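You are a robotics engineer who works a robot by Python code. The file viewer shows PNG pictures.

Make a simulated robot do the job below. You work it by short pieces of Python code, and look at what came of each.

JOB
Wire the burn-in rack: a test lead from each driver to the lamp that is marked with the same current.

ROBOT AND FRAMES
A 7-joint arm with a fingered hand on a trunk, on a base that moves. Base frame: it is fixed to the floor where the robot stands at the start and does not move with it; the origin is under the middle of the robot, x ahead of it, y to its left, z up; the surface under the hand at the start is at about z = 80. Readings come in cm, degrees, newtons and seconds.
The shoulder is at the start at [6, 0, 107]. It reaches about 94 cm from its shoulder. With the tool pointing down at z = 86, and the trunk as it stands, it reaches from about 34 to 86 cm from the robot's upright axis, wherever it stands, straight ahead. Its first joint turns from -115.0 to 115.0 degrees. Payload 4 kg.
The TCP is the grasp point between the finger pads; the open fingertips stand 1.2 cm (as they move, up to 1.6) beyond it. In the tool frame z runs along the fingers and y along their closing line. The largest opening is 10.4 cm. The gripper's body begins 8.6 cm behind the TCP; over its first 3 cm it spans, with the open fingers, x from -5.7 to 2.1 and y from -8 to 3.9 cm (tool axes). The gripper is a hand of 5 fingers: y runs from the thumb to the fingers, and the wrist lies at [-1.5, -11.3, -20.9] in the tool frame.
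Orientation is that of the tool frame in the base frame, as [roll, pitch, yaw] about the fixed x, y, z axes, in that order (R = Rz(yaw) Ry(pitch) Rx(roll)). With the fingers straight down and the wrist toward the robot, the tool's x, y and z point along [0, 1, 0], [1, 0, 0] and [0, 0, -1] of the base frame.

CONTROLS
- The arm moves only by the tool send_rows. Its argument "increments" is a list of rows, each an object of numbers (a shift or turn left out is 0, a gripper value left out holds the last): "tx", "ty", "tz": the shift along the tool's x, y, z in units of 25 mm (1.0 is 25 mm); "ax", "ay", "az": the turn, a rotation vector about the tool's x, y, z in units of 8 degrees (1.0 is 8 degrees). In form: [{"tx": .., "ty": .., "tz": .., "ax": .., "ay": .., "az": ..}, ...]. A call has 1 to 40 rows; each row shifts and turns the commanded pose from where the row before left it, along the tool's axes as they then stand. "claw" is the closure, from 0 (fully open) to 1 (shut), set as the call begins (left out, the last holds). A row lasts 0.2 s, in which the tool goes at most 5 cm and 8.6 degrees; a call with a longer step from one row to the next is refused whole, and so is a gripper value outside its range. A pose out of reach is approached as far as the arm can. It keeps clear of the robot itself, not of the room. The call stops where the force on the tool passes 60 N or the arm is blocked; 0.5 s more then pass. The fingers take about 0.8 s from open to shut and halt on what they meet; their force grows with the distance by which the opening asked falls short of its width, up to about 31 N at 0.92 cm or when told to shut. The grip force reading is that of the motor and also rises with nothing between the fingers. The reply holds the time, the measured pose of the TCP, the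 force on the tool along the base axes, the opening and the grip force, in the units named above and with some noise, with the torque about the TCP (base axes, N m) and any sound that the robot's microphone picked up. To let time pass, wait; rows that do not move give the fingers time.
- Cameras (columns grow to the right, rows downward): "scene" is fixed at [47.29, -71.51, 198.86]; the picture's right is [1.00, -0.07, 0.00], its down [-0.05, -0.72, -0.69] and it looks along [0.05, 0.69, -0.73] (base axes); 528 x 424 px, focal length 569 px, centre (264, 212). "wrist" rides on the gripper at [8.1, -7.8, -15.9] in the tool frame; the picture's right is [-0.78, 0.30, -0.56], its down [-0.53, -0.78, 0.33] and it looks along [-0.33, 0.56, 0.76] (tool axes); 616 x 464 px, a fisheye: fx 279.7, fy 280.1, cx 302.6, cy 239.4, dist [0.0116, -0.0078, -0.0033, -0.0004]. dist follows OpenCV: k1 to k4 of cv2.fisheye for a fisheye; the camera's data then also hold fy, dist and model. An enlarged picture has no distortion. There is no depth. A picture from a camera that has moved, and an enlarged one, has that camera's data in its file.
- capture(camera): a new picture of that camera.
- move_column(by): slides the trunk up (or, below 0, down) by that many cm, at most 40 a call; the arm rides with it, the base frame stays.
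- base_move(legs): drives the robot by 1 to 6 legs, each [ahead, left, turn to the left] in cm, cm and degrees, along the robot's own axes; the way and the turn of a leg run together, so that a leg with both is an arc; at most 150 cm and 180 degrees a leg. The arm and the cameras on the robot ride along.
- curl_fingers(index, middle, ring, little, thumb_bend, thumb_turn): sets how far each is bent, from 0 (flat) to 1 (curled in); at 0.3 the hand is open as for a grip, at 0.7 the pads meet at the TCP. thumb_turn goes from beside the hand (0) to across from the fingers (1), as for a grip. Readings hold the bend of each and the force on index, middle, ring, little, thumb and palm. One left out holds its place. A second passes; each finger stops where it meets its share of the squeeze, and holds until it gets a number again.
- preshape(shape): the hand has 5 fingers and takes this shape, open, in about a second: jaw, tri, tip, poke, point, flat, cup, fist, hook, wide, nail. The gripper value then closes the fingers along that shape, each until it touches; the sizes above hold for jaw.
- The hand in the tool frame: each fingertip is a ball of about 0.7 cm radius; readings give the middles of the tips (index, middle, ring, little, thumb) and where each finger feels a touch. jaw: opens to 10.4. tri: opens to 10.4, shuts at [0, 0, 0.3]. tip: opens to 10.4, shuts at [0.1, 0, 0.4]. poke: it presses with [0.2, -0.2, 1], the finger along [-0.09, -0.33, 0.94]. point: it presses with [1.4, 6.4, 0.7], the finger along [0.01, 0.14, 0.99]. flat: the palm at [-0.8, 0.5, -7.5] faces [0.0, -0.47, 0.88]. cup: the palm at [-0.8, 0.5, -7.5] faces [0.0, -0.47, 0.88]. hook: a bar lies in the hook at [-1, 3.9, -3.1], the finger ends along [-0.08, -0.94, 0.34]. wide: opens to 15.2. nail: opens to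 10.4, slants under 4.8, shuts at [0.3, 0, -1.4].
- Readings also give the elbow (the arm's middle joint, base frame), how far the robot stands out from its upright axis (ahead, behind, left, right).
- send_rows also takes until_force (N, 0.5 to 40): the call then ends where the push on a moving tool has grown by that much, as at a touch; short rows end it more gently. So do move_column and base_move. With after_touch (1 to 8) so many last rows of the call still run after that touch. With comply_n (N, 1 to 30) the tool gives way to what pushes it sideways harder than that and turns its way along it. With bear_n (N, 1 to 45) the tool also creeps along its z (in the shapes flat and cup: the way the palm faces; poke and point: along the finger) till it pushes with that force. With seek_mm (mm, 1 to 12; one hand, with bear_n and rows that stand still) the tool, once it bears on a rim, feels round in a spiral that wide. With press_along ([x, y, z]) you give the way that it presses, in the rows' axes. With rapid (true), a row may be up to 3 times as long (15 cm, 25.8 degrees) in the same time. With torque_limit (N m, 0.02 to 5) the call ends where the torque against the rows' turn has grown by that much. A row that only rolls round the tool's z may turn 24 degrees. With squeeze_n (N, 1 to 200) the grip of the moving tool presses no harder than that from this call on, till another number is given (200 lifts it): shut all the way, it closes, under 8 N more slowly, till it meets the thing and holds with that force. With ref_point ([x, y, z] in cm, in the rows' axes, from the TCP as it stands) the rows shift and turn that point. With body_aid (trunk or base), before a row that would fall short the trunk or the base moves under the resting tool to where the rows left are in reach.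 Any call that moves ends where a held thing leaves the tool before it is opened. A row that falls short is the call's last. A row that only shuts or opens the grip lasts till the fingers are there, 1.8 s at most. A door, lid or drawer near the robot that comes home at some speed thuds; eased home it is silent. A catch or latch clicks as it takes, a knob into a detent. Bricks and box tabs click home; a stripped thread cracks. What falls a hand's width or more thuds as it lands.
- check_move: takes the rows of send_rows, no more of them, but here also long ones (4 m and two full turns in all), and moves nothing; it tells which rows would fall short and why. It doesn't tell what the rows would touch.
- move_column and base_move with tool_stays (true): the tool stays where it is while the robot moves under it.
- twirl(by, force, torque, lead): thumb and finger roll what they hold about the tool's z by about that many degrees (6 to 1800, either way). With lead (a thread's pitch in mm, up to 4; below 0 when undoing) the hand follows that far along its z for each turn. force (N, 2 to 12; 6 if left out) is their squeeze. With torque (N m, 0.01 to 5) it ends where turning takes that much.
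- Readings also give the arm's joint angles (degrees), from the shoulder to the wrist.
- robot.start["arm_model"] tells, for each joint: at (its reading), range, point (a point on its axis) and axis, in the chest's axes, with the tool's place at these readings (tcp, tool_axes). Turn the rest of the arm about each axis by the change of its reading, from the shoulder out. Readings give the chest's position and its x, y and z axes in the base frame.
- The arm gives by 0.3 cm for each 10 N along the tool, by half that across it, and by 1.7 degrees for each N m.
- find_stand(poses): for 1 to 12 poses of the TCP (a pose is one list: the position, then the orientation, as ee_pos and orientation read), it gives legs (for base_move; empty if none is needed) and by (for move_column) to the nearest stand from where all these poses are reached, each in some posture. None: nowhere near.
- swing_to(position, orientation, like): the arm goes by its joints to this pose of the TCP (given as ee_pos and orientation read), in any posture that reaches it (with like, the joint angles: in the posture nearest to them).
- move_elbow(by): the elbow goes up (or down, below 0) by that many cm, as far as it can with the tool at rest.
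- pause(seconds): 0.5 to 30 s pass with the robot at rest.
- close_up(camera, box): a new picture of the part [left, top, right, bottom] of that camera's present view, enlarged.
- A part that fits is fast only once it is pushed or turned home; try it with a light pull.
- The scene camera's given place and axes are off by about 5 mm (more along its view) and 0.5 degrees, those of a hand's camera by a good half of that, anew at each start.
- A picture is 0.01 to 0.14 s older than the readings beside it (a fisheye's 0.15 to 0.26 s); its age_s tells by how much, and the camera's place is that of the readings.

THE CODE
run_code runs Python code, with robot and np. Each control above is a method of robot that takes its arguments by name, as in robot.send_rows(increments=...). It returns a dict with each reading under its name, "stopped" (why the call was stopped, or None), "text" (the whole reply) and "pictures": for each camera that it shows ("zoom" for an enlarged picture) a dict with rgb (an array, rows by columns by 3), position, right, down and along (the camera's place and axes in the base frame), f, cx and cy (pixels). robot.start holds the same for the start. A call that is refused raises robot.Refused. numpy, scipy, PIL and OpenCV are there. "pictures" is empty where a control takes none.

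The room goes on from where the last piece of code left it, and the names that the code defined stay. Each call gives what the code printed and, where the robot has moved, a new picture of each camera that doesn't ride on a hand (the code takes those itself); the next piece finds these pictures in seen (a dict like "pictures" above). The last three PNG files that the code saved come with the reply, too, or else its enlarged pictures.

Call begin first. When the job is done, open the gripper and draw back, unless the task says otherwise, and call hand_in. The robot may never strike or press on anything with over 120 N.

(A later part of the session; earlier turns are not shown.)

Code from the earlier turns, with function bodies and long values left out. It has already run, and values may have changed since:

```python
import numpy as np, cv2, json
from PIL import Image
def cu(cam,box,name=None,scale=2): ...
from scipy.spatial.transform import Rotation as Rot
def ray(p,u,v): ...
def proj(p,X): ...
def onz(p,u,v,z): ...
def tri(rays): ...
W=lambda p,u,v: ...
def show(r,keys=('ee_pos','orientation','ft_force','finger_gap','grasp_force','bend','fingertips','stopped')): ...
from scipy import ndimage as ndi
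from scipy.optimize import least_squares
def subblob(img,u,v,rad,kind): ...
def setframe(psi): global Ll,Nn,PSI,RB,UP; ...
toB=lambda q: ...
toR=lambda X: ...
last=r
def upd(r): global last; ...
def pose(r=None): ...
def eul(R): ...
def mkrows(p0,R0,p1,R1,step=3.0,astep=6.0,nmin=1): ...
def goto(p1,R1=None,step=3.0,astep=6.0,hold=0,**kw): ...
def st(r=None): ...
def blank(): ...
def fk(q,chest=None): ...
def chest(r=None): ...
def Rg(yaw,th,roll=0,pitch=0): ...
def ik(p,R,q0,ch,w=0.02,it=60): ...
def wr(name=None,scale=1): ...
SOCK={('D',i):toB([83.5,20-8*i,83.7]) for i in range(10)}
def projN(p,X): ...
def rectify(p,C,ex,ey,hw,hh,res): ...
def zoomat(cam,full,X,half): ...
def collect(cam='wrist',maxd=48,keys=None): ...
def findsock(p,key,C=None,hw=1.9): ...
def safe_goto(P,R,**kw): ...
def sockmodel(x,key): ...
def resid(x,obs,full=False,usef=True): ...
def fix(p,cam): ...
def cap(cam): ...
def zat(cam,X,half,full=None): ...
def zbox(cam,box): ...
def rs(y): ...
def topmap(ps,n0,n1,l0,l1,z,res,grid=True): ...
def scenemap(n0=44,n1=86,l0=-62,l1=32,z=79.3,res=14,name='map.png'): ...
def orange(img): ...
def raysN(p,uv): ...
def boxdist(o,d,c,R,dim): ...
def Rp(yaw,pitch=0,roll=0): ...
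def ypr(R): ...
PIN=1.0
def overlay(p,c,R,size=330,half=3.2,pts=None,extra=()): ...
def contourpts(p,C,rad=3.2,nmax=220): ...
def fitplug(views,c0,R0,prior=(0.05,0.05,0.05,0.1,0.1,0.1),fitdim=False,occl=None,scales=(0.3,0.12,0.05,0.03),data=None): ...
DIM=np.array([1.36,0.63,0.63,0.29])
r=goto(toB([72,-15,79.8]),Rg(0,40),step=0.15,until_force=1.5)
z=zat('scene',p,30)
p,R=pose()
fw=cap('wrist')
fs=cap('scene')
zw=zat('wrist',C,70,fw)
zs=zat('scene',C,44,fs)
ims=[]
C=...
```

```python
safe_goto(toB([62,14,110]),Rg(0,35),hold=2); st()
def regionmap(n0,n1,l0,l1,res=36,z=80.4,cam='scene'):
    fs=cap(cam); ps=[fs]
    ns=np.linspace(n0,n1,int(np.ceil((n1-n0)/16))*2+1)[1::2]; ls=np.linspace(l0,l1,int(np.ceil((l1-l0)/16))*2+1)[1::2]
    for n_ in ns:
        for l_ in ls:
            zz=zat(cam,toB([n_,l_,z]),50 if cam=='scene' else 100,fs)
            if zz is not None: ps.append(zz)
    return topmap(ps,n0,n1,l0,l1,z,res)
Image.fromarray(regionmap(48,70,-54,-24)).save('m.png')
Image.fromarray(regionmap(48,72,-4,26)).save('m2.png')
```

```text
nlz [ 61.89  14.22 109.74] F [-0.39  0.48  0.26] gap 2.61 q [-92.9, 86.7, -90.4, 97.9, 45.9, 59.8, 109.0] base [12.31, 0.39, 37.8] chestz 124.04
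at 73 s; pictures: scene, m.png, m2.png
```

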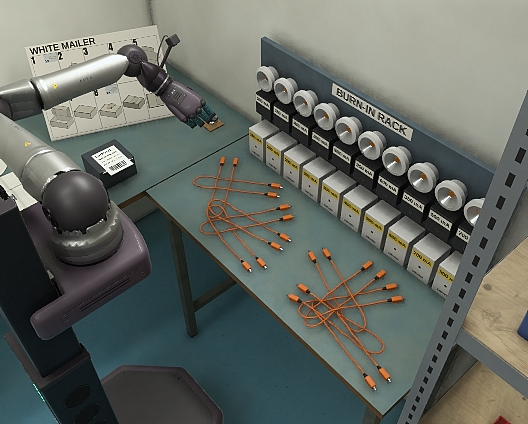

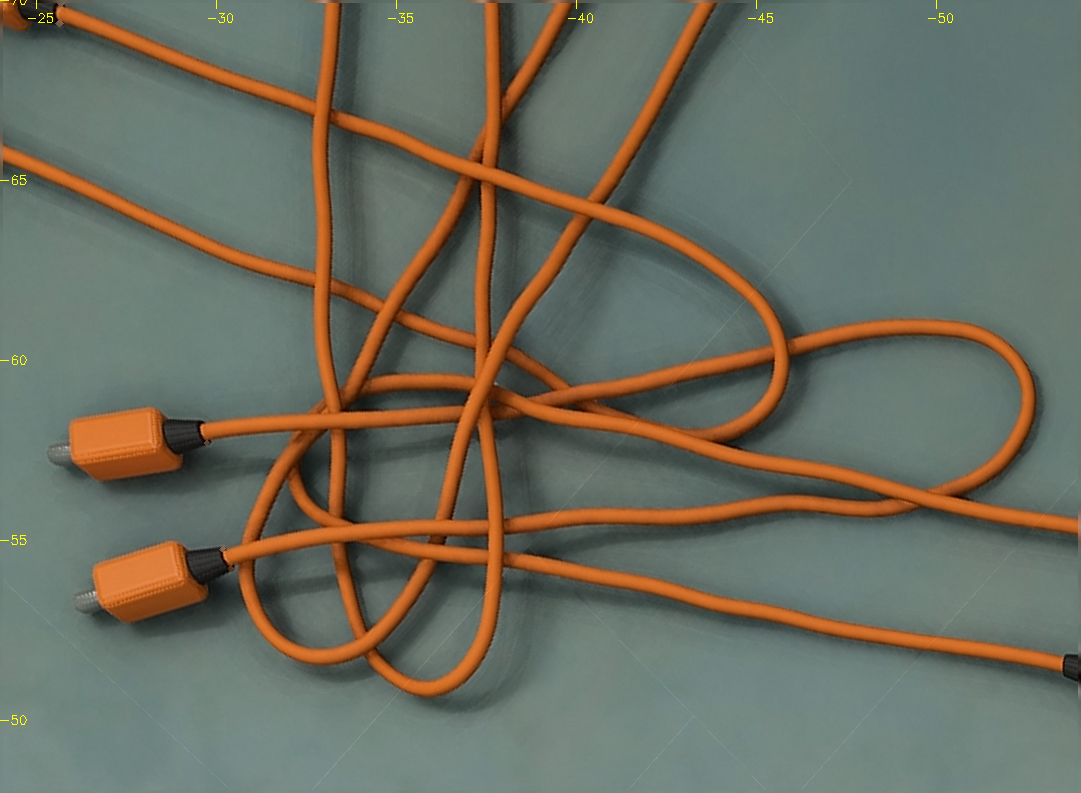

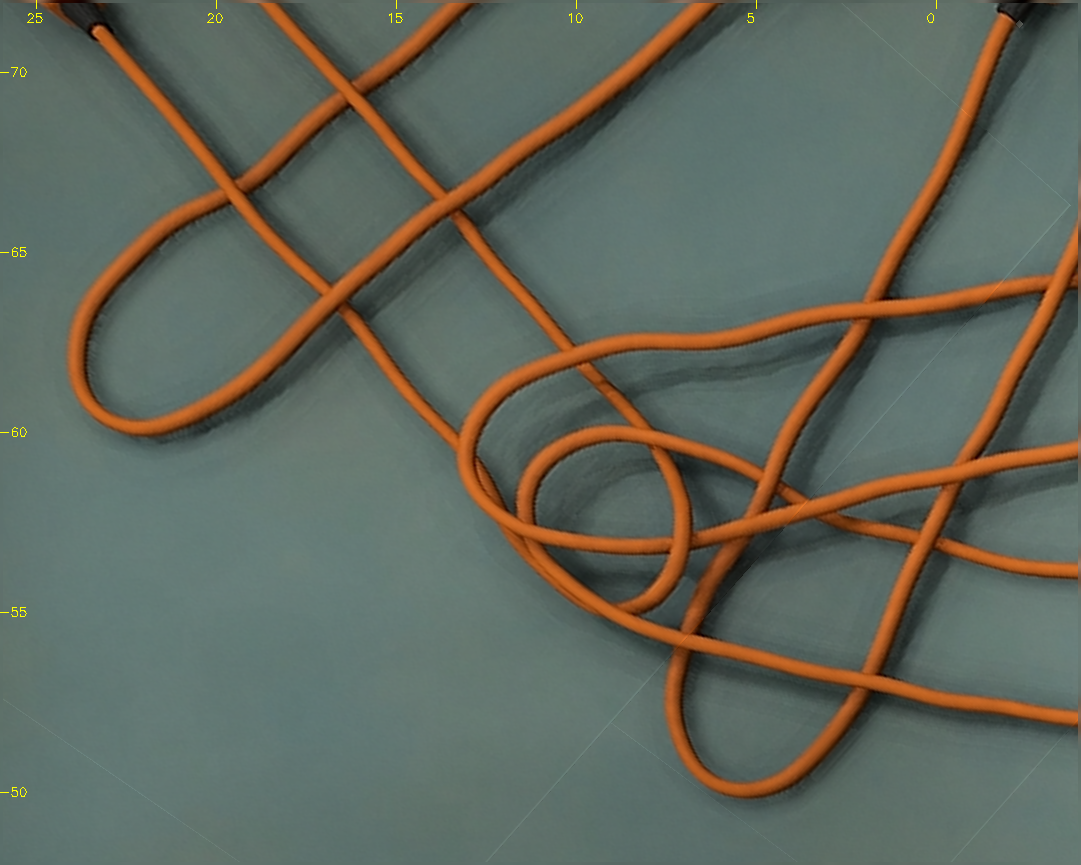

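```python
def mkchest(n,l,z,hd=None):
    return toB([n,l,z]),RB.copy()
def ikup(p,R,ch,swivel=0):
    # elbow-up seed with flipped wrist
    w=p+R@np.array([-1.5,-11.3,-20.9]); sh=ch[0]+ch[1]@np.array([6,0,0]); d=ch[1].T@(w-sh); a1=-np.degrees(np.arctan2(d[1],d[0])); best=None
    for s5 in (-90,0,90):
        q,e,pts=ik(p,R,[a1,65,0,90,s5,-50,20],ch)
        for k in range(6):
            q2=q.copy(); q2[2]+=np.clip(swivel-q2[2],-15,15); q,e,pts=ik(p,R,q2,ch)
        cost=e*100+(q[5]>0)*50+abs(q[2]-swivel)*0.2+max(0,abs(q[4])-120)+max(0,abs(q[6])-120)
        if best is None or cost<best[0]: best=(cost,q,e,pts)
    return best[1:]
for st_ in ((12,-32,125),(14,-32,130)):
  ch2=mkchest(*st_); print(st_)
  for nm,q_,yaw in [('D9',(81,-52,84.5),0),('L9',(84,-52,96.5),0),('D5',(81,-20,84.5),0),('L2',(84,4,96.5),0),('B1',(76,-35,81),0),('B3',(68,-23,81),68),('B4',(55,-28,81),100),('B5',(53,-55,81),-100),('B5up',(55,-52,90),-50)]:
    q,e,pts=ikup(toB(q_),Rg(yaw,35),ch2); print(nm,q.round(0),round(e,2),'elbow',toR(pts[3]).round(0),'wrist',toR(pts[5]).round(0))
for uv in ((580,290),(555,265),(470,200),(385,385)): print(uv,toR(onz(fw,*uv,0)))
print(toR(tri([ray(fw,450,90),ray(fs,452,330)])[0]))
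blank()
```

```text
(12, -32, 125)
D9 [ 10.  79.  -0.  74.  70. -33.  14.] 0.0 elbow [ 52. -38. 132.] wrist [ 68. -41. 101.]
L9 [  9.  65.   0.  77.  88. -32.  -7.] 0.0 elbow [ 49. -37. 140.] wrist [ 71. -41. 113.]
D5 [-25.  83.   0.  61. 108. -52.   3.] 0.0 elbow [ 49. -17. 129.] wrist [ 68.  -9. 101.]
L2 [-42.  98.   1.   4. 130. -83. -29.] 1.37 elbow [ 44.  -9. 120.] wrist [ 69.  14. 113.]
B1 [-11.  81.  -0.  81.  80. -43.  25.] 0.0 elbow [ 52. -26. 130.] wrist [ 63. -24.  97.]
B3 [ -2.  78.  -0. 101. -14. -49.  50.] 0.0 elbow [ 52. -31. 132.] wrist [ 53. -31.  97.]
B4 [ 20.  78.  -1. 108. -63. -53.  42.] 0.0 elbow [ 50. -44. 132.] wrist [ 46. -43.  97.]
B5 [ 17.  84.   5.  71. 143. -72.  35.] 0.0 elbow [ 51. -42. 129.] wrist [ 66. -44.  97.]
B5up [  4.  63.   0. 107. 107. -52.  37.] 0.0 elbow [ 49. -34. 141.] wrist [ 55. -35. 106.]
(14, -32, 130)
D9 [ 10.  85.  -0.  72.  63. -35.  22.] 0.0 elbow [ 54. -38. 133.] wrist [ 68. -41. 101.]
L9 [ 10.  69.   0.  78.  77. -32.   5.] 0.0 elbow [ 52. -38. 142.] wrist [ 71. -41. 113.]
D5 [-26.  89.   0.  60. 106. -51.   8.] 0.0 elbow [ 51. -17. 131.] wrist [ 68.  -9. 101.]
L2 [-43. 102.   1.   4. 130. -81. -25.] 1.11 elbow [ 45.  -9. 123.] wrist [ 70.  14. 113.]
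B1 [-11.  88.  -0.  78.  77. -44.  31.] 0.0 elbow [ 54. -25. 131.] wrist [ 63. -24.  97.]
B3 [ -0.  86.   1.  97. -13. -53.  46.] 0.0 elbow [ 55. -32. 132.] wrist [ 53. -31.  97.]
B4 [ 23.  87.   0. 104. -62. -53.  36.] 0.0 elbow [ 52. -46. 132.] wrist [ 46. -43.  97.]
B5 [ 19.  91.   6.  68. 139. -69.  37.] 0.01 elbow [ 53. -43. 130.] wrist [ 66. -44.  97.]
B5up [  4.  71.   0. 105. 101. -50.  45.] 0.0 elbow [ 53. -35. 141.] wrist [ 55. -35. 106.]
(580, 290) [ -79.74 -100.36    0.  ]
(555, 265) [ -59.3  -114.46    0.  ]
(470, 200) [   0.02 -150.64    0.  ]
(385, 385) [ 39.87 -35.54   0.  ]
[ 54.83 -63.38 101.72]
at 73 s; pictures: b.png
```

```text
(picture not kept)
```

```python
def swing(P,R,swivel=0):
    q,e,pts=ikup(P,R,chest(),swivel)
    if e>0.1: print('ik err',e,q); return None
    return upd(robot.swing_to(position=[float(x) for x in P],orientation=eul(R),like=[float(x) for x in q]))
def basepos():
    b=last['robot x, y, heading']; return toR([b[0],b[1],0])[:2],b[2]
def baseto(n,l,**kw):
    b=last['robot x, y, heading']; h=np.radians(b[2]); d=toB([n,l,0])[:2]-b[:2]
    return upd(robot.base_move(legs=[[float(d[0]*np.cos(h)+d[1]*np.sin(h)),float(-d[0]*np.sin(h)+d[1]*np.cos(h)),0]],**kw))
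def precise(P,R,tol=0.04,n=3,**kw):
    for k in range(n):
        p,R0=pose()
        if k and np.linalg.norm(p-P)<tol and np.degrees(Rot.from_matrix(R0.T@R).magnitude())<0.4: break
        r=goto(P,R,hold=2,**kw)
        if r.get('stopped'): break
    return last
def checksock(keys,cam='wrist'):
    full=cap(cam); out={}
    for key in keys:
        z=zat(cam,SOCK[key],40 if cam=='wrist' else 44,full)
        if z is None: continue
        X,sc,im=findsock(z,key,hw=1.3)
        if X is not None: out[key]=(toR(X-SOCK[key])[1:].round(2).tolist(),round(sc,2))
    return out
swing(toB([60,-8,108]),Rg(0,35)); st()
baseto(12,-32); st(); print(basepos())
safe_goto(toB([68,-40,98]),Rg(0,35),hold=3); st()
print(checksock([('D',7),('D',9),('L',7),('L',9)])); blank()
```

```text
nlz [ 60.1   -7.94 108.05] F [-0.04  0.28  0.1 ] gap 2.61 q [-18.0, 27.3, -0.3, 125.0, 96.8, -46.0, 11.9] base [12.31, 0.4, 37.8] chestz 124.18
nlz [ 62.24 -32.45 107.92] F [-0.56 -0.08 -0.4 ] gap 2.61 q [-17.9, 27.3, -0.3, 125.0, 96.8, -45.9, 11.9] base [28.86, -17.76, 38.2] chestz 124.13
(array([ 12.18, -31.62]), 38.2)
nlz [ 68.11 -39.86  98.19] F [ 0.81 -0.05 -0.33] gap 2.61 q [-9.5, 49.2, -6.9, 113.9, 73.4, -37.3, 29.9] base [28.88, -17.78, 38.2] chestz 124.94
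{('D', 7): ([-0.1, -0.01], 0.99), ('D', 9): ([-0.08, -0.03], 0.99), ('L', 7): ([-0.11, -0.03], 0.81), ('L', 9): ([-0.12, -0.05], 0.76)}
at 80 s; pictures: scene, b.png
```

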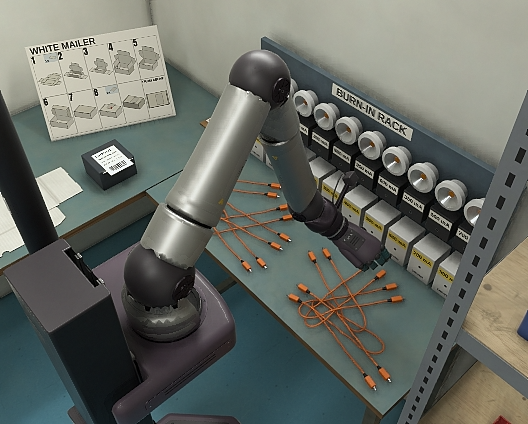

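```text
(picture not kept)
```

```python
TH=35; ROLL=-3; PINCH=np.array([0.07,0.0,0.34]); ZC=80.63
def balls(r=None):
    r=r or last; p,R=pose(r); return [p+R@np.array(r['fingertips'][i]) for i in (0,4)]
def locate(n,l,yaw,cams=('scene',),save=None,free=False):
    c0=toB([n,l,ZC]); vs=[v for v in (zat(cm,c0,44 if cm=='scene' else 55) for cm in cams) if v is not None]
    c,R,dim,inl,data=fitplug(vs,c0,Rp(yaw),prior=(0.05,0.05,1 if free else 30,1 if free else 30,1 if free else 30,0.1),scales=(0.6,0.3,0.12,0.05,0.03))
    print('plug',toR(c),ypr(R),inl)
    if save: Image.fromarray(np.hstack([overlay(p,c,R) for p in vs])).save(save)
    return c,R
def hoverpose(c,R,up=5,back=2.5,th=None):
    yaw=ypr(R)[0]; G=Rg(yaw,th or TH,ROLL); f=Rp(yaw)[:,0]
    return c-back*f+[0,0,up]-G@PINCH,G
G=Rg(0,35,ROLL); print('index higher by',(G@np.array([0.16,1.33,0.45]))[2]-(G@np.array([0,-1.33,0.23]))[2])
c,R=locate(54.3,-56.8,-97)
P,G=hoverpose(c,R)
safe_goto(toB([60,-46,95]),Rg(-50,35),claw=0.74); st()
safe_goto(P,G,hold=3); st()
c,R=locate(*toR(c)[:2],ypr(R)[0],cams=('wrist',),save='m.png')
```

```text
index higher by 0.05089362929699345
plug [ 54.77 -56.81  80.63] [-99.47  -0.    -0.01] [(197, 220)]
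nlz [ 59.86 -46.18  94.88] F [-0.08  0.56 -0.2 ] gap 2.5 q [-3.2, 57.2, -0.2, 102.0, 121.1, -57.6, 25.7] base [28.88, -17.78, 38.2] chestz 124.94
nlz [ 55.07 -53.95  85.83] F [0.48 0.19 0.03] gap 2.5 q [16.9, 79.4, 5.6, 69.7, 144.4, -79.3, 30.1] base [28.88, -17.78, 38.2] chestz 125.07
plug [ 54.76 -56.71  80.63] [-99.5   0.    0. ] [(184, 220)]
at 86 s; pictures: scene, m.png
```

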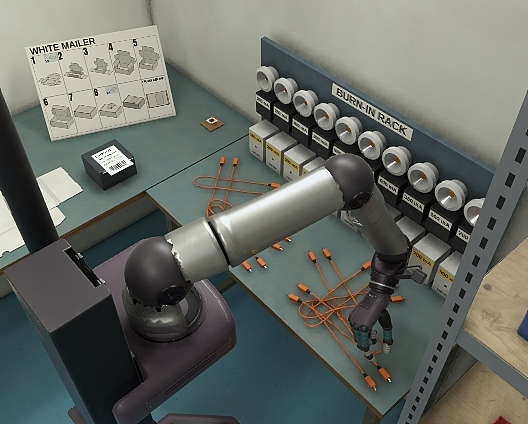

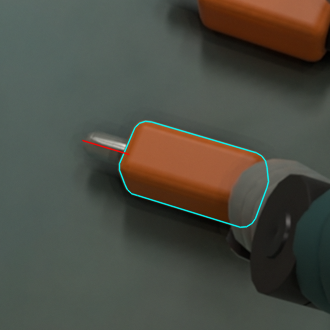

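```python
def descend(c,R,back=0.35,th=None):
    P,G=hoverpose(c,R,up=2.0,back=back,th=th); precise(P,G)
    P2,_=hoverpose(c,R,up=0.75,back=back,th=th); goto(P2,G,step=0.5,until_force=2.0)
    if not last.get('stopped'):
        P3,_=hoverpose(c,R,up=-0.1,back=back,th=th); goto(P3,G,step=0.1,until_force=1.3)
    print('balls',[toR(b) for b in balls()],'ff',last['finger forces'],last.get('touch'))
def grip(sq=200):
    r=upd(robot.send_rows(increments=[{}]*5,claw=1.0,squeeze_n=sq))
    print('gap',r['finger_gap'],'ff',r['finger forces'],'tips',r['fingertips'][0],r['fingertips'][4],r.get('touch'),'F',toR(r['ft_force']))
descend(c,R)
p,G=pose(); goto(p+[0,0,0.06],G)
grip()
ims=[overlay(zat(cm,c,hf),c,R,450) for cm,hf in (('wrist',55),('scene',44))]; Image.fromarray(np.hstack(ims)).save('m.png')
```

```text
STOPPED: stopped in row 5: the force on the tool changed by as much as was asked; the commanded pose now lies on the row's line, as far along as the tool got
balls [array([ 52.84, -56.39,  81.18]), array([ 56.97, -57.04,  81.08])] ff [0.1, 0.0, 0.0, 0.1, 0.0, 0.0] None
gap 0.62 ff [28.7, 0.0, 0.0, 0.0, 28.9, 0.0] tips [0.23, 0.76, 0.41] [-0.28, -1.23, 0.25] [[0.09, 0.42, 0.47], None, None, None, [-0.1, -0.84, 0.19]] F [-0.38  0.16  0.3 ]
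at 93 s; pictures: scene, m.png
```

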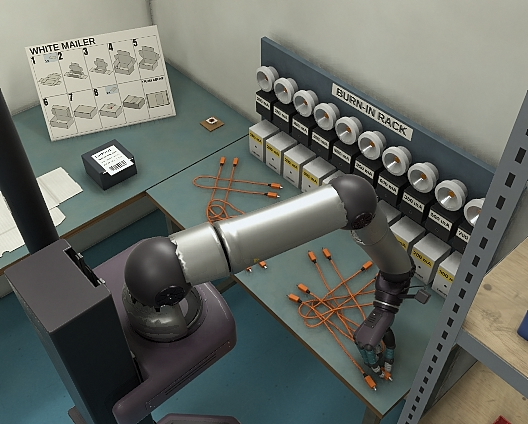

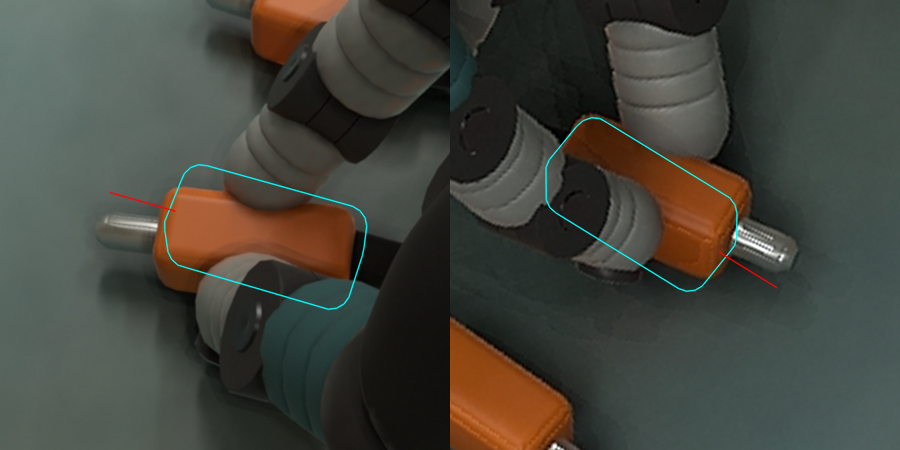

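```python
def inhand(c,R):
    p,G=pose(); return G.T@(c-p),G.T@R
def fromhand(ch_,Rh):
    p,G=pose(); return p+G@ch_,G@Rh
def measure(c0,R0,save=None,cams=('wrist','scene'),prior=(0.3,0.3,0.3,0.3,0.3,0.3),extra=(),size=400,scales=(0.2,0.1,0.05,0.03)):
    vs=[v for v in (zat(cm,c0+0.6*R0[:,0],44 if cm=='scene' else 50) for cm in cams) if v is not None]
    oc=[(b,0.8) for b in balls()]
    c,R,dim,inl,data=fitplug(vs,c0,R0,prior=prior,occl=oc,scales=scales)
    print('plug',toR(c),ypr(R),inl,'in hand',inhand(c,R)[0])
    if save: Image.fromarray(np.hstack([overlay(p,c,R,size,extra=extra) for p in vs])).save(save)
    return c,R,vs
c2,R2,vs=measure(c+[0,0,0.1],Rp(ypr(R)[0]+8),'m.png')
print([toR(b) for b in balls()])
```

```text
plug [ 54.85 -56.8   80.79] [-84.1  -13.04  -6.05] [(52, 176), (103, 168)] in hand [-0.12  0.01  0.69]
[array([ 54.11, -56.81,  81.27]), array([ 56.15, -56.63,  81.  ])]
at 93 s; pictures: m.png
```

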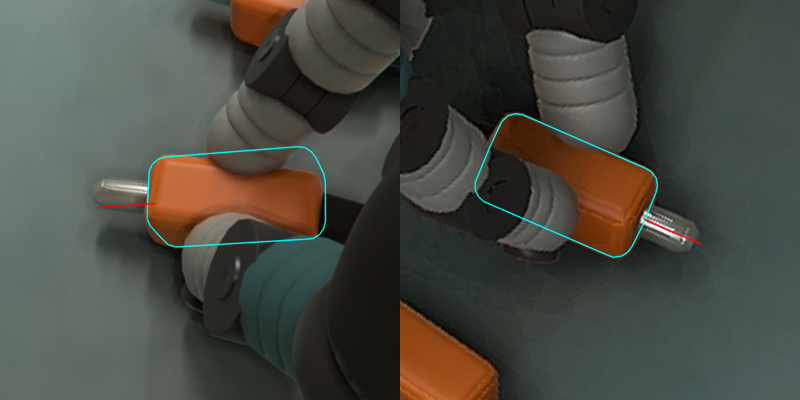

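```python
def settle_down(zb=80.80):
    for k in range(3):
        p,G=pose(); b=balls(); dz=zb-min(b[0][2],b[1][2])
        if dz>-0.04 or max(last['finger forces'])>0.7: break
        goto(p+[0,0,dz],G,step=0.12,until_force=3.5)
    print('balls',[toR(b) for b in balls()],'ff',last['finger forces'],last.get('touch'))
upd(robot.send_rows(increments=[{}]*4,claw=0.76))
c,R=locate(54.85,-56.8,-92,cams=('wrist',))
P,G=hoverpose(c,R,up=0.55,back=0.5); precise(P,G)
settle_down(); grip(20)
c2,R2,vs=measure(c,Rp(ypr(R)[0]+8),'m.png')
```

```text
plug [ 55.   -56.92  80.63] [-93.01   0.    -0.  ] [(202, 220)]
STOPPED: stopped in row 3: the force on the tool changed by as much as was asked; the commanded pose now lies on the row's line, as far along as the tool got
STOPPED: stopped in row 3: the force on the tool changed by as much as was asked; the commanded pose now lies on the row's line, as far along as the tool got
balls [array([ 53.1 , -56.14,  81.2 ]), array([ 57.09, -56.37,  81.06])] ff [0.1, 0.1, 0.1, 0.1, 3.0, 0.0] [None, None, None, None, [-0.51, -2.2, 1.2]]
gap 0.98 ff [8.0, 0.1, 0.0, 0.0, 8.1, 0.1] tips [0.12, 1.11, 0.36] [0.16, -1.22, 0.39] [[0.08, 0.75, 0.44], None, None, None, [0.08, -0.56, 0.33]] F [ 0.54 -0.28 -0.4 ]
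plug [ 54.92 -56.85  80.51] [-92.14   0.17  -1.02] [(129, 185), (125, 169)] in hand [0.15 0.01 1.04]
at 102 s; pictures: scene, m.png
```

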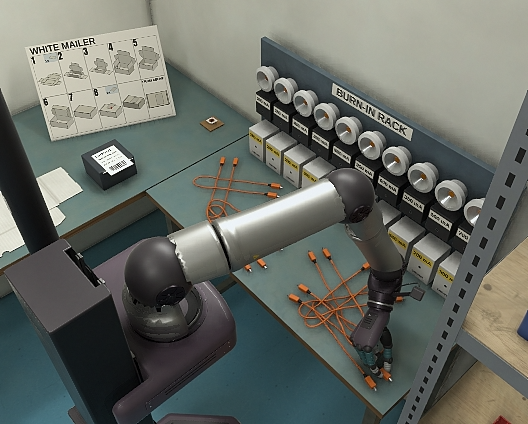

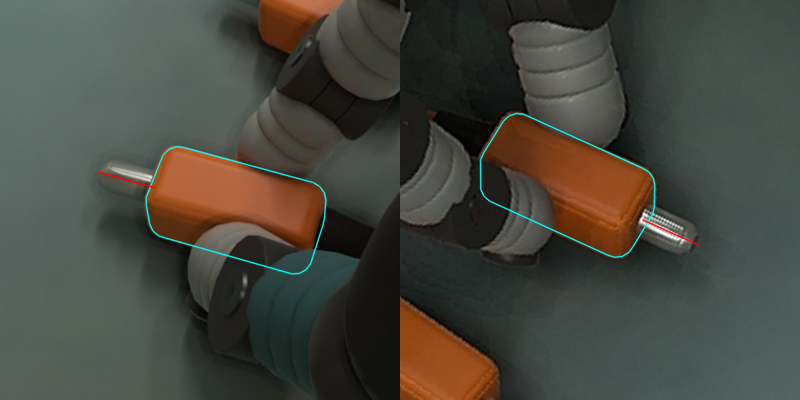

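```python
grip(20)
hc,hR=inhand(c2,R2)
p,G=pose(); goto(p+[0,0,3],G,step=0.5,hold=3); 
r=last; print('gap',r['finger_gap'],'ff',r['finger forces'],'tips',r['fingertips'][0],r['fingertips'][4],r.get('touch'),'F',toR(r['ft_force']))
c3,R3,vs=measure(*fromhand(hc,hR),'m.png')
```

```text
gap 0.98 ff [8.2, 0.0, 0.0, 0.0, 8.2, 0.0] tips [0.12, 1.11, 0.36] [0.16, -1.22, 0.39] [[0.06, 0.66, 0.45], None, None, None, [0.1, -0.59, 0.36]] F [-0.34  0.38  0.4 ]
gap 0.98 ff [8.1, 0.0, 0.0, 0.0, 8.0, 0.0] tips [0.12, 1.11, 0.36] [0.16, -1.22, 0.39] [[0.18, 0.71, 0.46], None, None, None, [0.07, -0.66, 0.26]] F [ 0.31  0.9  -0.1 ]
plug [ 54.73 -56.98  83.88] [-93.76  -1.53  -0.92] [(86, 175), (139, 168)] in hand [0.26 0.22 0.96]
at 105 s; pictures: scene, m.png
```

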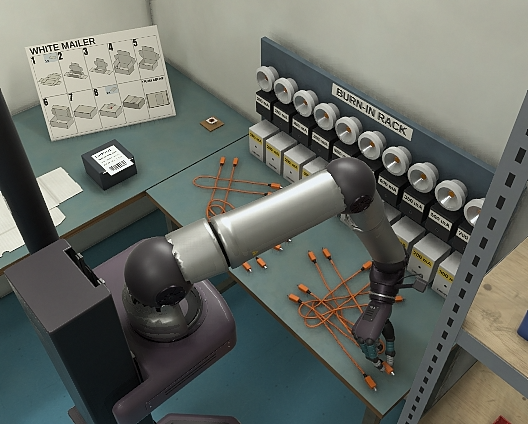

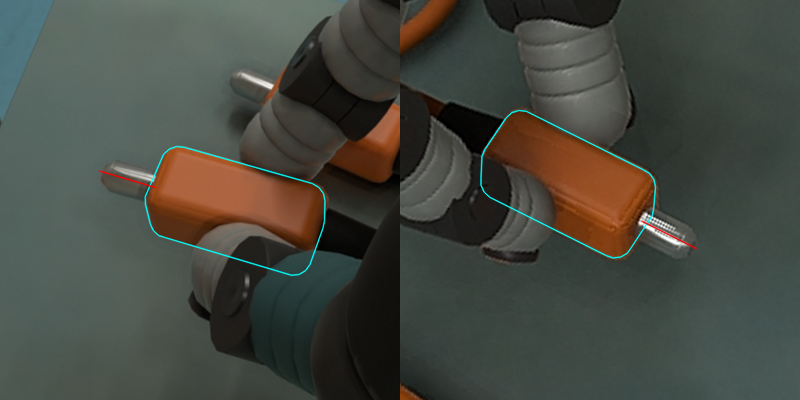

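```python
grip(40)
c3,R3,vs=measure(*fromhand(hc,hR))
hc,hR=inhand(c3,R3)
def handfor(tip,Rplug):
    G=Rplug@hR.T; return tip-(DIM[0]+PIN)*Rplug[:,0]-G@hc,G
def plugnow(): return fromhand(hc,hR)
def carry(q_,yaw,pitch=0,step=1.5,astep=5,hold=0,roll=0):
    P,G=handfor(toB(q_),Rp(yaw,pitch,roll)); return safe_goto(P,G,step=step,astep=astep,hold=hold)
carry((62,-56,87),-55); carry((72,-53,86),-10); key=('D',9); s_=toR(SOCK[key])
carry(s_+[-3,0,0],0,hold=3); st(); print(last['finger forces'],last['finger_gap'])
c4,R4,vs=measure(*plugnow(),'m.png',extra=[SOCK[key]])
```

```text
gap 0.85 ff [12.3, 0.0, 0.1, 0.1, 12.3, 0.0] tips [0.12, 1.11, 0.36] [0.14, -1.12, 0.28] [[0.14, 0.76, 0.44], None, None, None, [0.2, -0.54, 0.29]] F [ 0.72 -0.55  0.3 ]
plug [ 54.7  -57.01  83.91] [-95.34   0.98   1.46] [(107, 176), (130, 170)] in hand [0.26 0.21 0.96]
nlz [ 76.14 -51.84  84.83] F [-0.18  0.3  -0.26] gap 0.89 q [2.5, 76.5, -11.6, 85.2, 60.9, -31.8, 31.4] base [28.88, -17.78, 38.2] chestz 125.04
[13.1, 0.0, 0.0, 0.1, 13.6, 0.0] 0.89
plug [ 77.13 -51.88  84.17] [12.38  3.4  35.84] [(103, 144), (0, 0)] in hand [0.46 0.03 1.09]
at 114 s; pictures: scene, m.png
```

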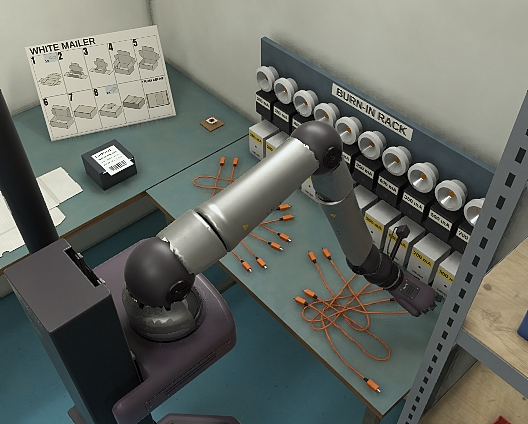

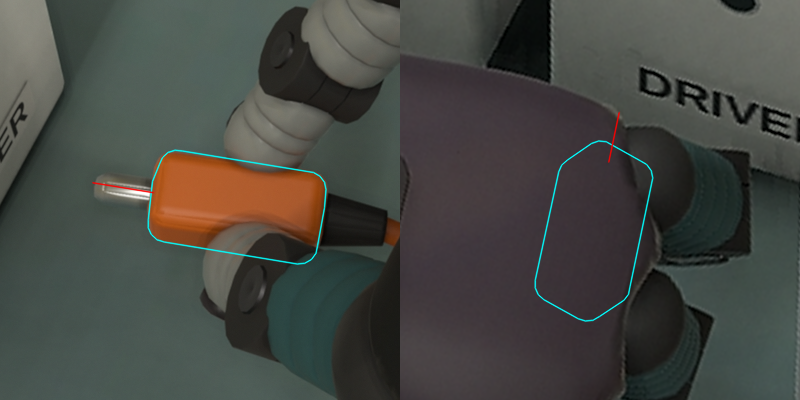

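```python
print(last['fingertips'][0],last['fingertips'][4],last.get('touch'))
hc,hR=inhand(c4,R4)
p,G=pose(); G2=Rg(-45,35,0); safe_goto(toB([73,-53,84.5]),G2,step=1,astep=4,hold=3)
print(last['fingertips'][0],last['fingertips'][4],last.get('touch'),last['finger forces'])
c4,R4,vs=measure(*plugnow(),'m.png',size=500)
```

```text
[0.9, 0.88, 0.38] [0.36, -1.21, 0.34] [[0.83, 0.51, 0.41], None, None, None, [0.5, -0.67, 0.3]]
[0.21, 0.95, 0.43] [0.19, -1.28, 0.28] [[0.26, 0.59, 0.48], None, None, None, [0.21, -0.71, 0.25]] [12.8, 0.0, 0.1, 0.0, 12.8, 0.0]
plug [ 73.7  -53.78  83.83] [-42.93   7.12  54.41] [(91, 174), (113, 161)] in hand [0.32 0.22 0.93]
at 118 s; pictures: scene, m.png
```

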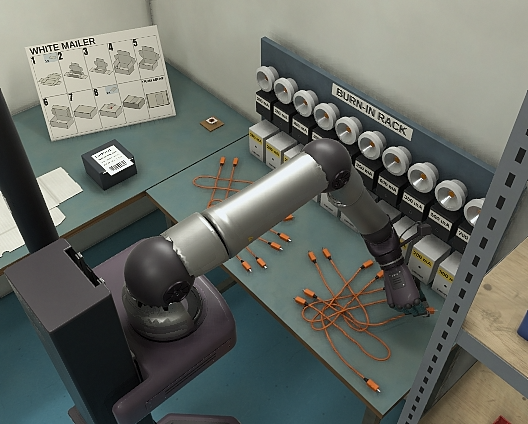

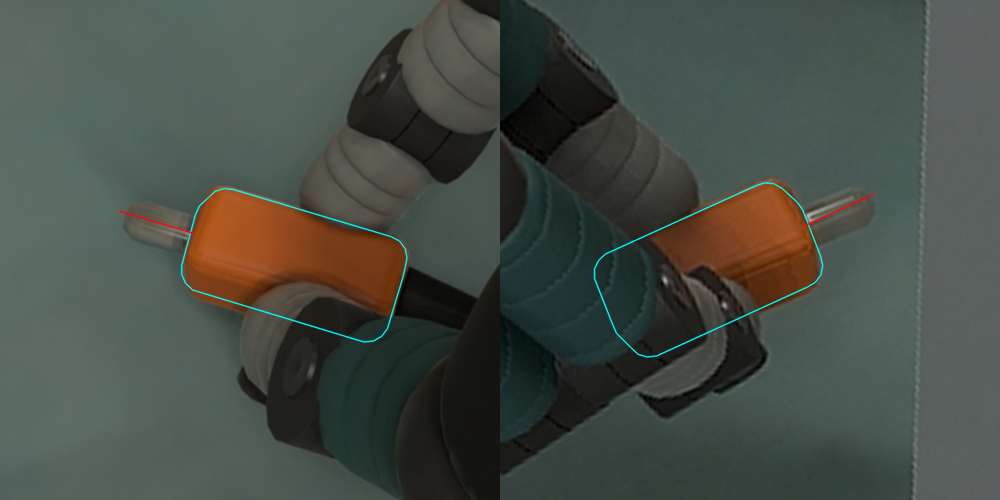

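```python
def tips(r=None):
    r=r or last; print('tips',r['fingertips'][0],r['fingertips'][4],'ff',r['finger forces'][0],r['finger forces'][4],'F',toR(r.get('mean force',r['ft_force'])),'bend',r['bend'][0],r['bend'][4:])
for k in range(2): upd(robot.pause(seconds=1)); tips()
for yaw,q_ in ((-30,[74,-52.5,84.7]),(-15,[75,-52,84.8]),(0,[76,-52,84.8])):
    goto(toB(q_),Rg(yaw,35,0),step=1,astep=4,hold=3); tips()
for k in range(3): upd(robot.pause(seconds=1)); tips()
z=zat('wrist',pose()[0],110); Image.fromarray(z['rgb']).save('m.png')
```

```text
tips [0.21, 0.95, 0.43] [0.19, -1.28, 0.28] ff 12.8 12.7 F [ 0.16  0.19 -0.19] bend 0.67 [0.67, 1.0]
tips [0.21, 0.95, 0.43] [0.19, -1.28, 0.28] ff 12.8 12.9 F [ 0.   -0.16 -0.25] bend 0.67 [0.67, 1.0]
tips [0.21, 0.95, 0.43] [0.28, -1.25, 0.26] ff 13.0 12.8 F [ 0.07 -0.01 -0.21] bend 0.67 [0.67, 1.0]
tips [0.21, 0.95, 0.43] [0.28, -1.25, 0.26] ff 12.8 12.8 F [ 0.39 -0.11 -0.27] bend 0.67 [0.67, 1.0]
tips [0.21, 0.95, 0.43] [0.28, -1.25, 0.26] ff 12.7 12.8 F [ 0.07  0.22 -0.34] bend 0.67 [0.67, 1.0]
tips [0.21, 0.95, 0.43] [0.28, -1.25, 0.26] ff 12.7 12.8 F [ 0.02  0.05 -0.04] bend 0.67 [0.67, 1.0]
tips [0.21, 0.95, 0.43] [0.28, -1.25, 0.26] ff 12.7 12.8 F [ 0.19  0.32 -0.21] bend 0.67 [0.67, 1.0]
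tips [0.21, 0.95, 0.43] [0.28, -1.25, 0.26] ff 12.7 12.8 F [ 0.07  0.24 -0.16] bend 0.67 [0.67, 1.0]
at 127 s; pictures: scene, m.png
```

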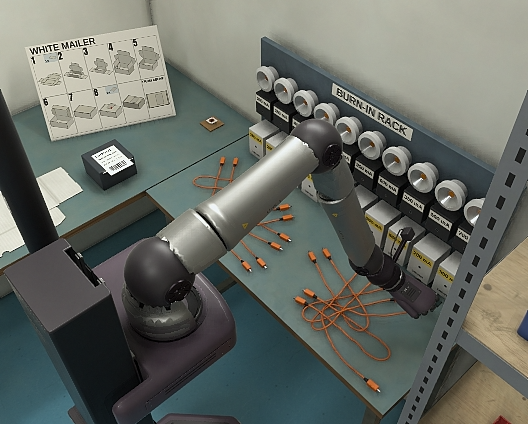

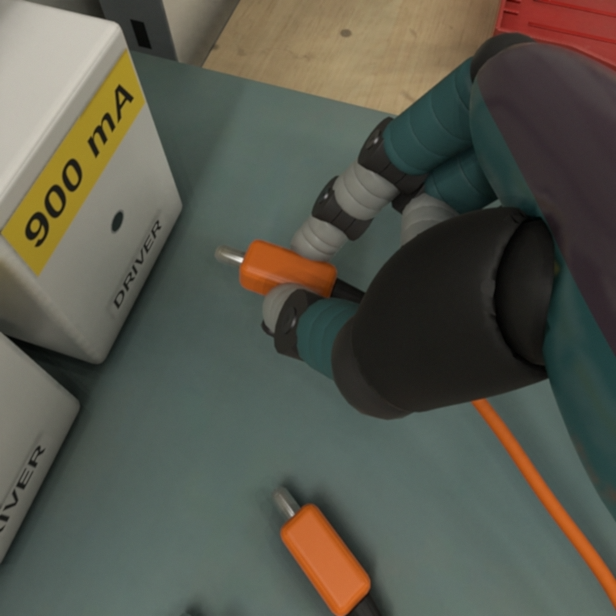

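```python
def anchor(keys=None,maxn=4,verbose=True):
    full=cap('wrist'); o=full['position']; cand=[]
    for key,C in SOCK.items():
        d=C-o; L=np.linalg.norm(d)
        if d@full['along']/L>0.55 and L<42 and d@Nn/L>0.17 and key not in USED: cand.append((L/(0.3+d@Nn/L),key))
    cand.sort(); rs_=[]
    for _,key in cand[:maxn+3]:
        z=zat('wrist',SOCK[key],36,full)
        if z is None: continue
        X,sc,im=findsock(z,key,hw=1.5)
        if X is not None and sc>(0.9 if key[0]=='D' else 0.62):
            d=X-z['position']; rs_.append((key,d/np.linalg.norm(d)))
        if len(rs_)>=maxn: break
    A=np.eye(3)*0.03;b=np.zeros(3)
    for key,d in rs_:
        M=np.eye(3)-np.outer(d,d); A+=M; b+=M@(SOCK[key]-o)
    dl=np.linalg.solve(A,b); res=[np.linalg.norm(np.cross(SOCK[key]-o-dl,d)) for key,d in rs_]
    if verbose: print('anchor',toR(dl),[k[0]+str(k[1]) for k,_ in rs_],np.array(res))
    return dl
USED=set()
def shifted(p,dl):
    p=dict(p); p['position']=p['position']+dl; return p
dl=anchor()
items=[]
for q_,yaw,cm in (((73.3,-45.6),-30,'wrist'),((65.7,-11.8),-78,'scene'),((71.5,-6.7),-25,'scene'),((51,-55.5),-100,'scene'),((70.3,-23.3),68,'scene'),((74,-2.7),-25,'scene'),((55,-14),-95,'scene')):
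    c0=toB([*q_,ZC]); v=zat(cm,c0,50 if cm=='wrist' else 44); v=shifted(v,dl) if cm=='wrist' else v
    c_,R_,_,inl,data=fitplug([v],c0,Rp(yaw),prior=(0.05,0.05,30,30,30,0.1),scales=(0.6,0.3,0.12,0.05)); print(cm,toR(c_),ypr(R_)[0].round(1),inl)
    if inl[0][0]>150: items.append((v,data[0],toR(c_)[:2],ypr(R_)[0]))
def rr_(x,its):
    dim=np.array([x[0],x[1],x[2],x[3]]); out=[]
    for k,(v,(o,d,P),q_,yaw) in enumerate(its):
        y=x[4+3*k:7+3*k]; out.append(boxdist(o,d,toB([q_[0]+y[0],q_[1]+y[1],80+dim[2]]),Rp(yaw+y[2]),dim))
    return np.concatenate(out)
for its in (items,[i for i in items if i[0]['cam']=='scene']):
    s=least_squares(rr_,np.r_[DIM,np.zeros(3*len(its))],args=(its,),loss='cauchy',f_scale=0.02); print(s.x[:4].round(3).tolist(),np.median(np.abs(s.fun)))
v,_,q_,yaw=items[0]; im=rectify(v,toB([*q_,80.65])+1.0*Rp(yaw)[:,0],Rp(yaw)[:,0],np.cross(toB([*q_,80.65])-v['position'],Rp(yaw)[:,0])/np.linalg.norm(np.cross(toB([*q_,80.65])-v['position'],Rp(yaw)[:,0])),2.5,1.2,150)
v,_,q_,yaw=items[2]; im2=rectify(v,toB([*q_,80.65])+1.0*Rp(yaw)[:,0],Rp(yaw)[:,0],np.cross(toB([*q_,80.65])-v['position'],Rp(yaw)[:,0])/np.linalg.norm(np.cross(toB([*q_,80.65])-v['position'],Rp(yaw)[:,0])),2.5,1.2,150)
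Image.fromarray(np.vstack([im,im2])).save('m.png')
```

```text
anchor [-0.06  0.13 -0.01] ['L9', 'D8', 'D9'] [0.01 0.   0.01]
wrist [ 73.61 -45.67  80.63] -32.4 [(220, 220)]
scene [ 65.69 -11.82  80.63] -78.9 [(192, 220)]
scene [71.33 -6.91 80.63] -25.2 [(193, 220)]
scene [ 50.72 -56.89  80.63] -87.3 [(200, 220)]
scene [ 70.26 -23.52  80.63] 71.2 [(186, 220)]
scene [73.48 -3.25 80.63] -26.8 [(193, 220)]
scene [ 55.02 -14.3   80.63] -95.7 [(179, 220)]
[1.352, 0.625, 0.639, 0.285] 0.006003622847128687
[1.357, 0.634, 0.639, 0.302] 0.005714377308641799
at 127 s; pictures: m.png
```

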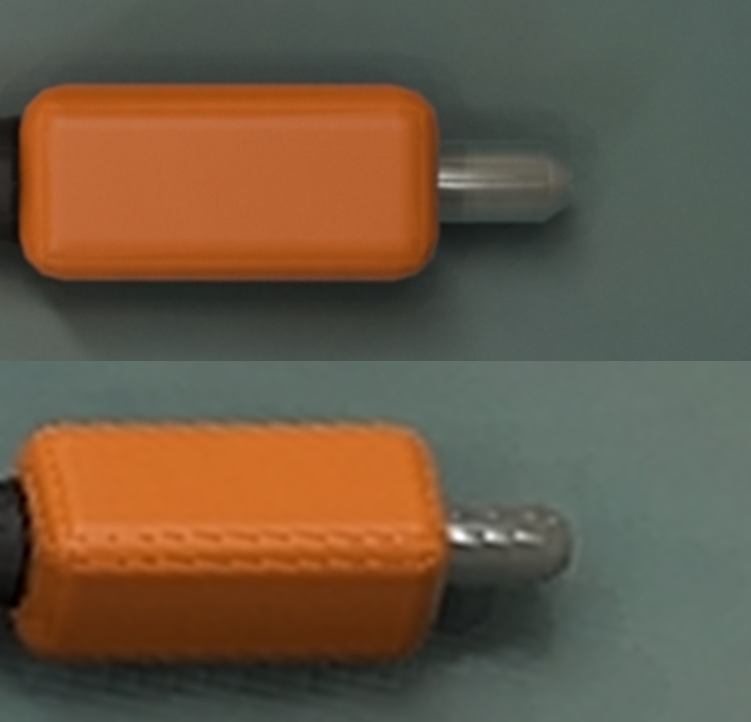

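```python
DIM=np.array([1.353,0.63,0.637,0.29]); PIN=0.95
def segdist(o,d,a_,b_):
    ts=np.linspace(0,1,6); return np.min([np.linalg.norm(np.cross(a_+(b_-a_)*t-o,d),axis=1) for t in ts],0)
def measure(c0,R0,save=None,cams=('wrist','scene'),extra=(),size=380,dl=None,held=True,starts=None,prior=None):
    dl=anchor() if dl is None else dl
    c0=c0+dl; vs=[]; data=[]; p,G=pose(); tp=[np.array(last['fingertips'][i]) for i in (0,4)]
    for cm in cams:
        v=zat(cm,c0+0.5*R0[:,0],44 if cm=='scene' else 50)
        if v is None: continue
        if cm=='wrist': v=shifted(v,dl)
        P=contourpts(v,c0,nmax=300); d=raysN(v,P); vs.append(v)
        if len(d) and held:
            keep=np.ones(len(d),bool)
            for t,off in zip(tp,([0.1,1.2,-1.4],[0.2,-1.4,-1.6])):
                a_=p+dl+G@t; b_=a_+G@np.array(off)
                if np.linalg.norm(a_-v['position'])<np.linalg.norm(c0-v['position'])-0.3: keep&=segdist(v['position'],d,a_,b_)>0.86
                else: keep&=np.linalg.norm(np.cross(a_-v['position'],d),axis=1)>0.62
            P=P[keep];d=d[keep]
        data.append((v['position'],d,P))
    best=None
    for dy,dp in (starts or ((0,0),(8,0),(-8,0),(0,10),(0,-10))):
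        Ri=R0@Rot.from_euler('ZY',[dy,-dp],degrees=True).as_matrix()
        c,R,dim,inl,_=fitplug(None,c0,Ri,prior=prior or (0.2,0.2,0.2,1.0,0.1,0.1),data=data,scales=(0.15,0.08,0.04,0.02))
        e=np.concatenate([boxdist(o,d,c,R,DIM) for o,d,_ in data if len(d)]); sc=np.exp(-e**2/2/0.02**2).sum()-2*(e>0.06).sum()
        if best is None or sc>best[0]: best=(sc,c,R,inl)
    sc,c,R,inl=best
    h=inhand(c-dl,R); print('plug',toR(c),'ypr',ypr(R),inl,'score',round(sc),'in hand',h[0],'pitch in hand',round(np.degrees(np.arctan2(h[1][2,0],h[1][0,0])),1),'yaw',round(np.degrees(np.arcsin(-h[1][1,0])),1))
    if save: Image.fromarray(np.hstack([overlay(v,c,R,size,extra=extra) for v in vs])).save(save)
    return c,R,dl,vs
hR=Rg(0,35,0).T@Rp(0); hc=np.array([0.3,-0.1,0.95])
goto(toB([76,-52,85.5]),Rg(-30,45,0),step=1,astep=4,hold=4); tips()
c,R,dl,vs=measure(*plugnow(),'m.png',size=450)
```

```text
tips [0.21, 0.95, 0.43] [0.28, -1.25, 0.26] ff 12.8 12.8 F [-0.17 -0.11 -0.01] bend 0.67 [0.67, 1.0]
anchor [0.   0.06 0.01] ['L9', 'D8', 'D9'] [0.02 0.   0.02]
plug [ 76.92 -52.47  84.87] ypr [-30.71  14.56   2.68] [(172, 241), (186, 210)] score 320 in hand [0.29 0.25 1.13] pitch in hand 30.1 yaw -0.7
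at 130 s; pictures: scene, m.png
```

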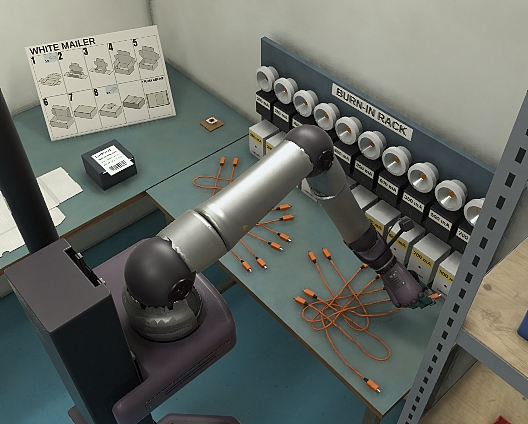

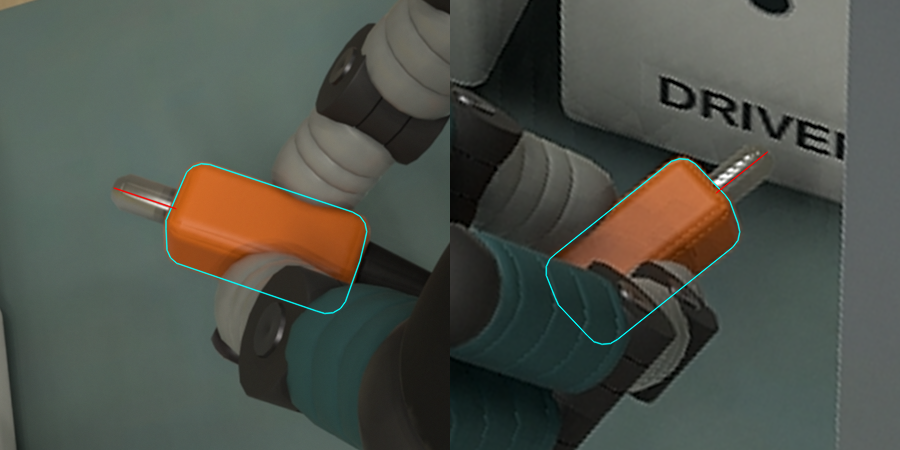

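```python
hc,hR=inhand(c-dl,R)
def aimpose(key,gapn,dl,th=None):
    # keep the hand unrolled: pick the plug roll that levels the closing line
    best=min(np.arange(-50,50.1,0.5),key=lambda r_:abs(((Rp(0,0,r_)@hR.T)[:,1])[2]))
    return handfor(SOCK[key]-gapn*Nn-dl,Rp(0,0,best))
def lineup(key,gapn=0.6,dl=np.zeros(3),save='m.png'):
    P,G=aimpose(key,gapn+1.2,dl); safe_goto(P,G,step=1,astep=4,hold=2)
    P,G=aimpose(key,gapn,dl); precise(P,G,step=0.4,n=1)
    for k in range(3):
        dl=anchor(); c,R=plugnow(); err=toR(c+dl+(DIM[0]+PIN)*R[:,0]-SOCK[key]); print('tip err',err,ypr(R))
        if np.abs(err[1:]).max()<0.05: break
        if k<2:
            P,G=aimpose(key,gapn,dl); precise(P,G,step=0.3,n=2,tol=0.03)
    tips()
    c,R=plugnow(); c=c+dl; v=shifted(zat('wrist',c+1.5*R[:,0],50),dl); vs_=zat('scene',c+1.5*R[:,0],44)
    if save: Image.fromarray(np.hstack([overlay(w_,c,R,400,extra=[SOCK[key]]) for w_ in (v,vs_)])).save(save)
    return dl
dl=lineup(key,dl=dl)
```

```text
anchor [-0.11  0.16 -0.03] ['L8', 'L9', 'D8', 'D9'] [0.01 0.01 0.   0.01]
tip err [-0.71 -0.05  0.06] [ 0.06 -0.04  2.08]
anchor [-0.    0.18  0.01] ['L8', 'L9', 'D8', 'D9'] [0.01 0.02 0.01 0.01]
tip err [-0.53  0.1  -0.1 ] [ 0.01 -0.24  2.85]
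anchor [-0.02  0.14  0.07] ['L8', 'L9', 'D8', 'D9'] [0.01 0.01 0.01 0.02]
tip err [-0.59  0.06  0.  ] [-0.04  0.06  2.6 ]
tips [0.21, 0.95, 0.43] [0.28, -1.25, 0.26] ff 12.2 12.4 F [-0.11 -0.12 -0.17] bend 0.67 [0.67, 1.0]
at 137 s; pictures: scene, m.png
```

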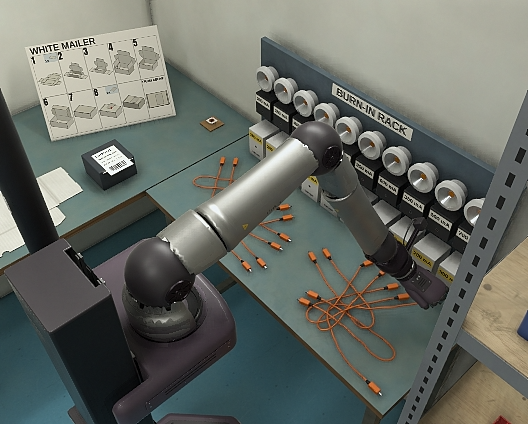

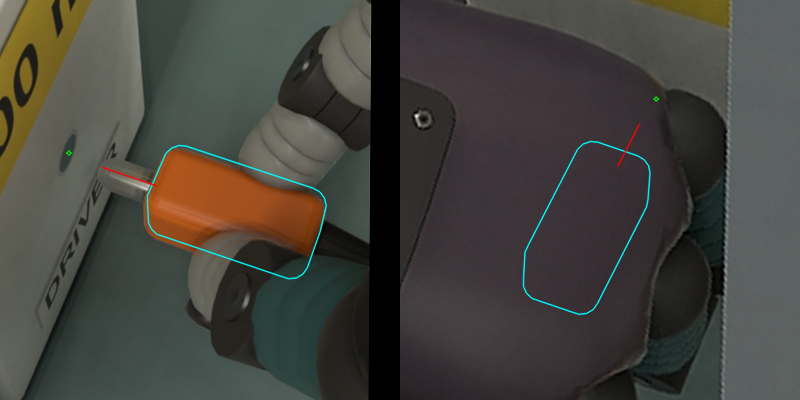

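```python
def refit_wrist(dl,save=None):
    # wrist view only: the plug may pitch about the pinch, and shift or yaw a little
    global hc,hR
    c0,R0=plugnow(); p,G=pose(); v=zat('wrist',c0+0.5*R0[:,0],50); P=contourpts(v,c0,nmax=300); d=raysN(v,P); o=v['position']
    tp=[np.array(last['fingertips'][i]) for i in (0,4)]
    a_=p+G@tp[1]; keep=segdist(o,d,a_,a_+G@np.array([0.2,-1.4,-1.6]))>0.95; keep&=np.linalg.norm(np.cross(p+G@tp[0]-o,d),axis=1)>0.6; d=d[keep]
    piv=p+G@np.array([(tp[0][0]+tp[1][0])/2,hc[1],(tp[0][2]+tp[1][2])/2])
    def un(x):
        Q=Rot.from_rotvec(R0@x[3:6]).as_matrix(); return piv+Q@(c0-piv)+R0@x[:3],Q@R0
    sig=np.array([0.15,0.06,0.04,0.06,0.09,0.035]); x=np.zeros(6)
    for s_ in (0.15,0.06,0.025):
        for it in range(4):
            f=lambda x: boxdist(o,d,*un(x),DIM); e=f(x); w=np.where(e>0,1/(1+(e/(2.5*s_))**2),1/(1+(e/s_)**2))/0.06
            J=np.stack([(f(x+1e-4*np.eye(6)[i])-e)/1e-4 for i in range(6)],1)*w[:,None]; Pm=np.diag(1/sig**2)
            x=x-np.linalg.solve(J.T@J+Pm,J.T@(e*w)+Pm@x)
    c,R=un(x); e=f(x); print('refit shift',x[:3],'roll,-pitch,yaw',np.degrees(x[3:]).round(1),'inl',int((abs(e)<0.03).sum()),len(e))
    hc,hR=inhand(c,R)
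    if save: Image.fromarray(overlay(shifted(v,dl),c+dl,R,400,extra=[SOCK[key]])).save(save)
def tiperr(key,dl):
    c,R=plugnow(); return toR(c+dl+(DIM[0]+PIN)*R[:,0]-SOCK[key])
def push(d,F=4,step=0.1):
    p,G=pose(); r=goto(p+d*Nn,G,step=step,until_force=F); print('tip',tiperr(key,dl),'F',toR(r['ft_force'])); tips()
refit_wrist(dl)
P,G=aimpose(key,0.4,dl); precise(P,G,step=0.3,n=3,tol=0.04); dl=anchor(); print(tiperr(key,dl))
push(1.0,4)
refit_wrist(dl,'m.png'); print(tiperr(key,dl))
```

```text
refit shift [-0.01  0.1  -0.02] roll,-pitch,yaw [-0.  -1.5 -0.2] inl 168 189
anchor [-0.04  0.14 -0.03] ['L8', 'L9', 'D8', 'D9'] [0.   0.01 0.   0.01]
[-0.61  0.19 -0.21]
tip [ 0.51  0.05 -0.05] F [-0.43  1.08 -1.  ]
tips [0.14, 0.92, 0.3] [0.2, -1.01, 0.15] ff 12.2 13.4 F [-0.43  1.08 -1.  ] bend 0.68 [0.67, 1.0]
refit shift [-0.24 -0.02  0.01] roll,-pitch,yaw [ 1.9 -0.9  1.5] inl 182 182
[0.28 0.13 0.01]
at 143 s; pictures: scene, m.png
```

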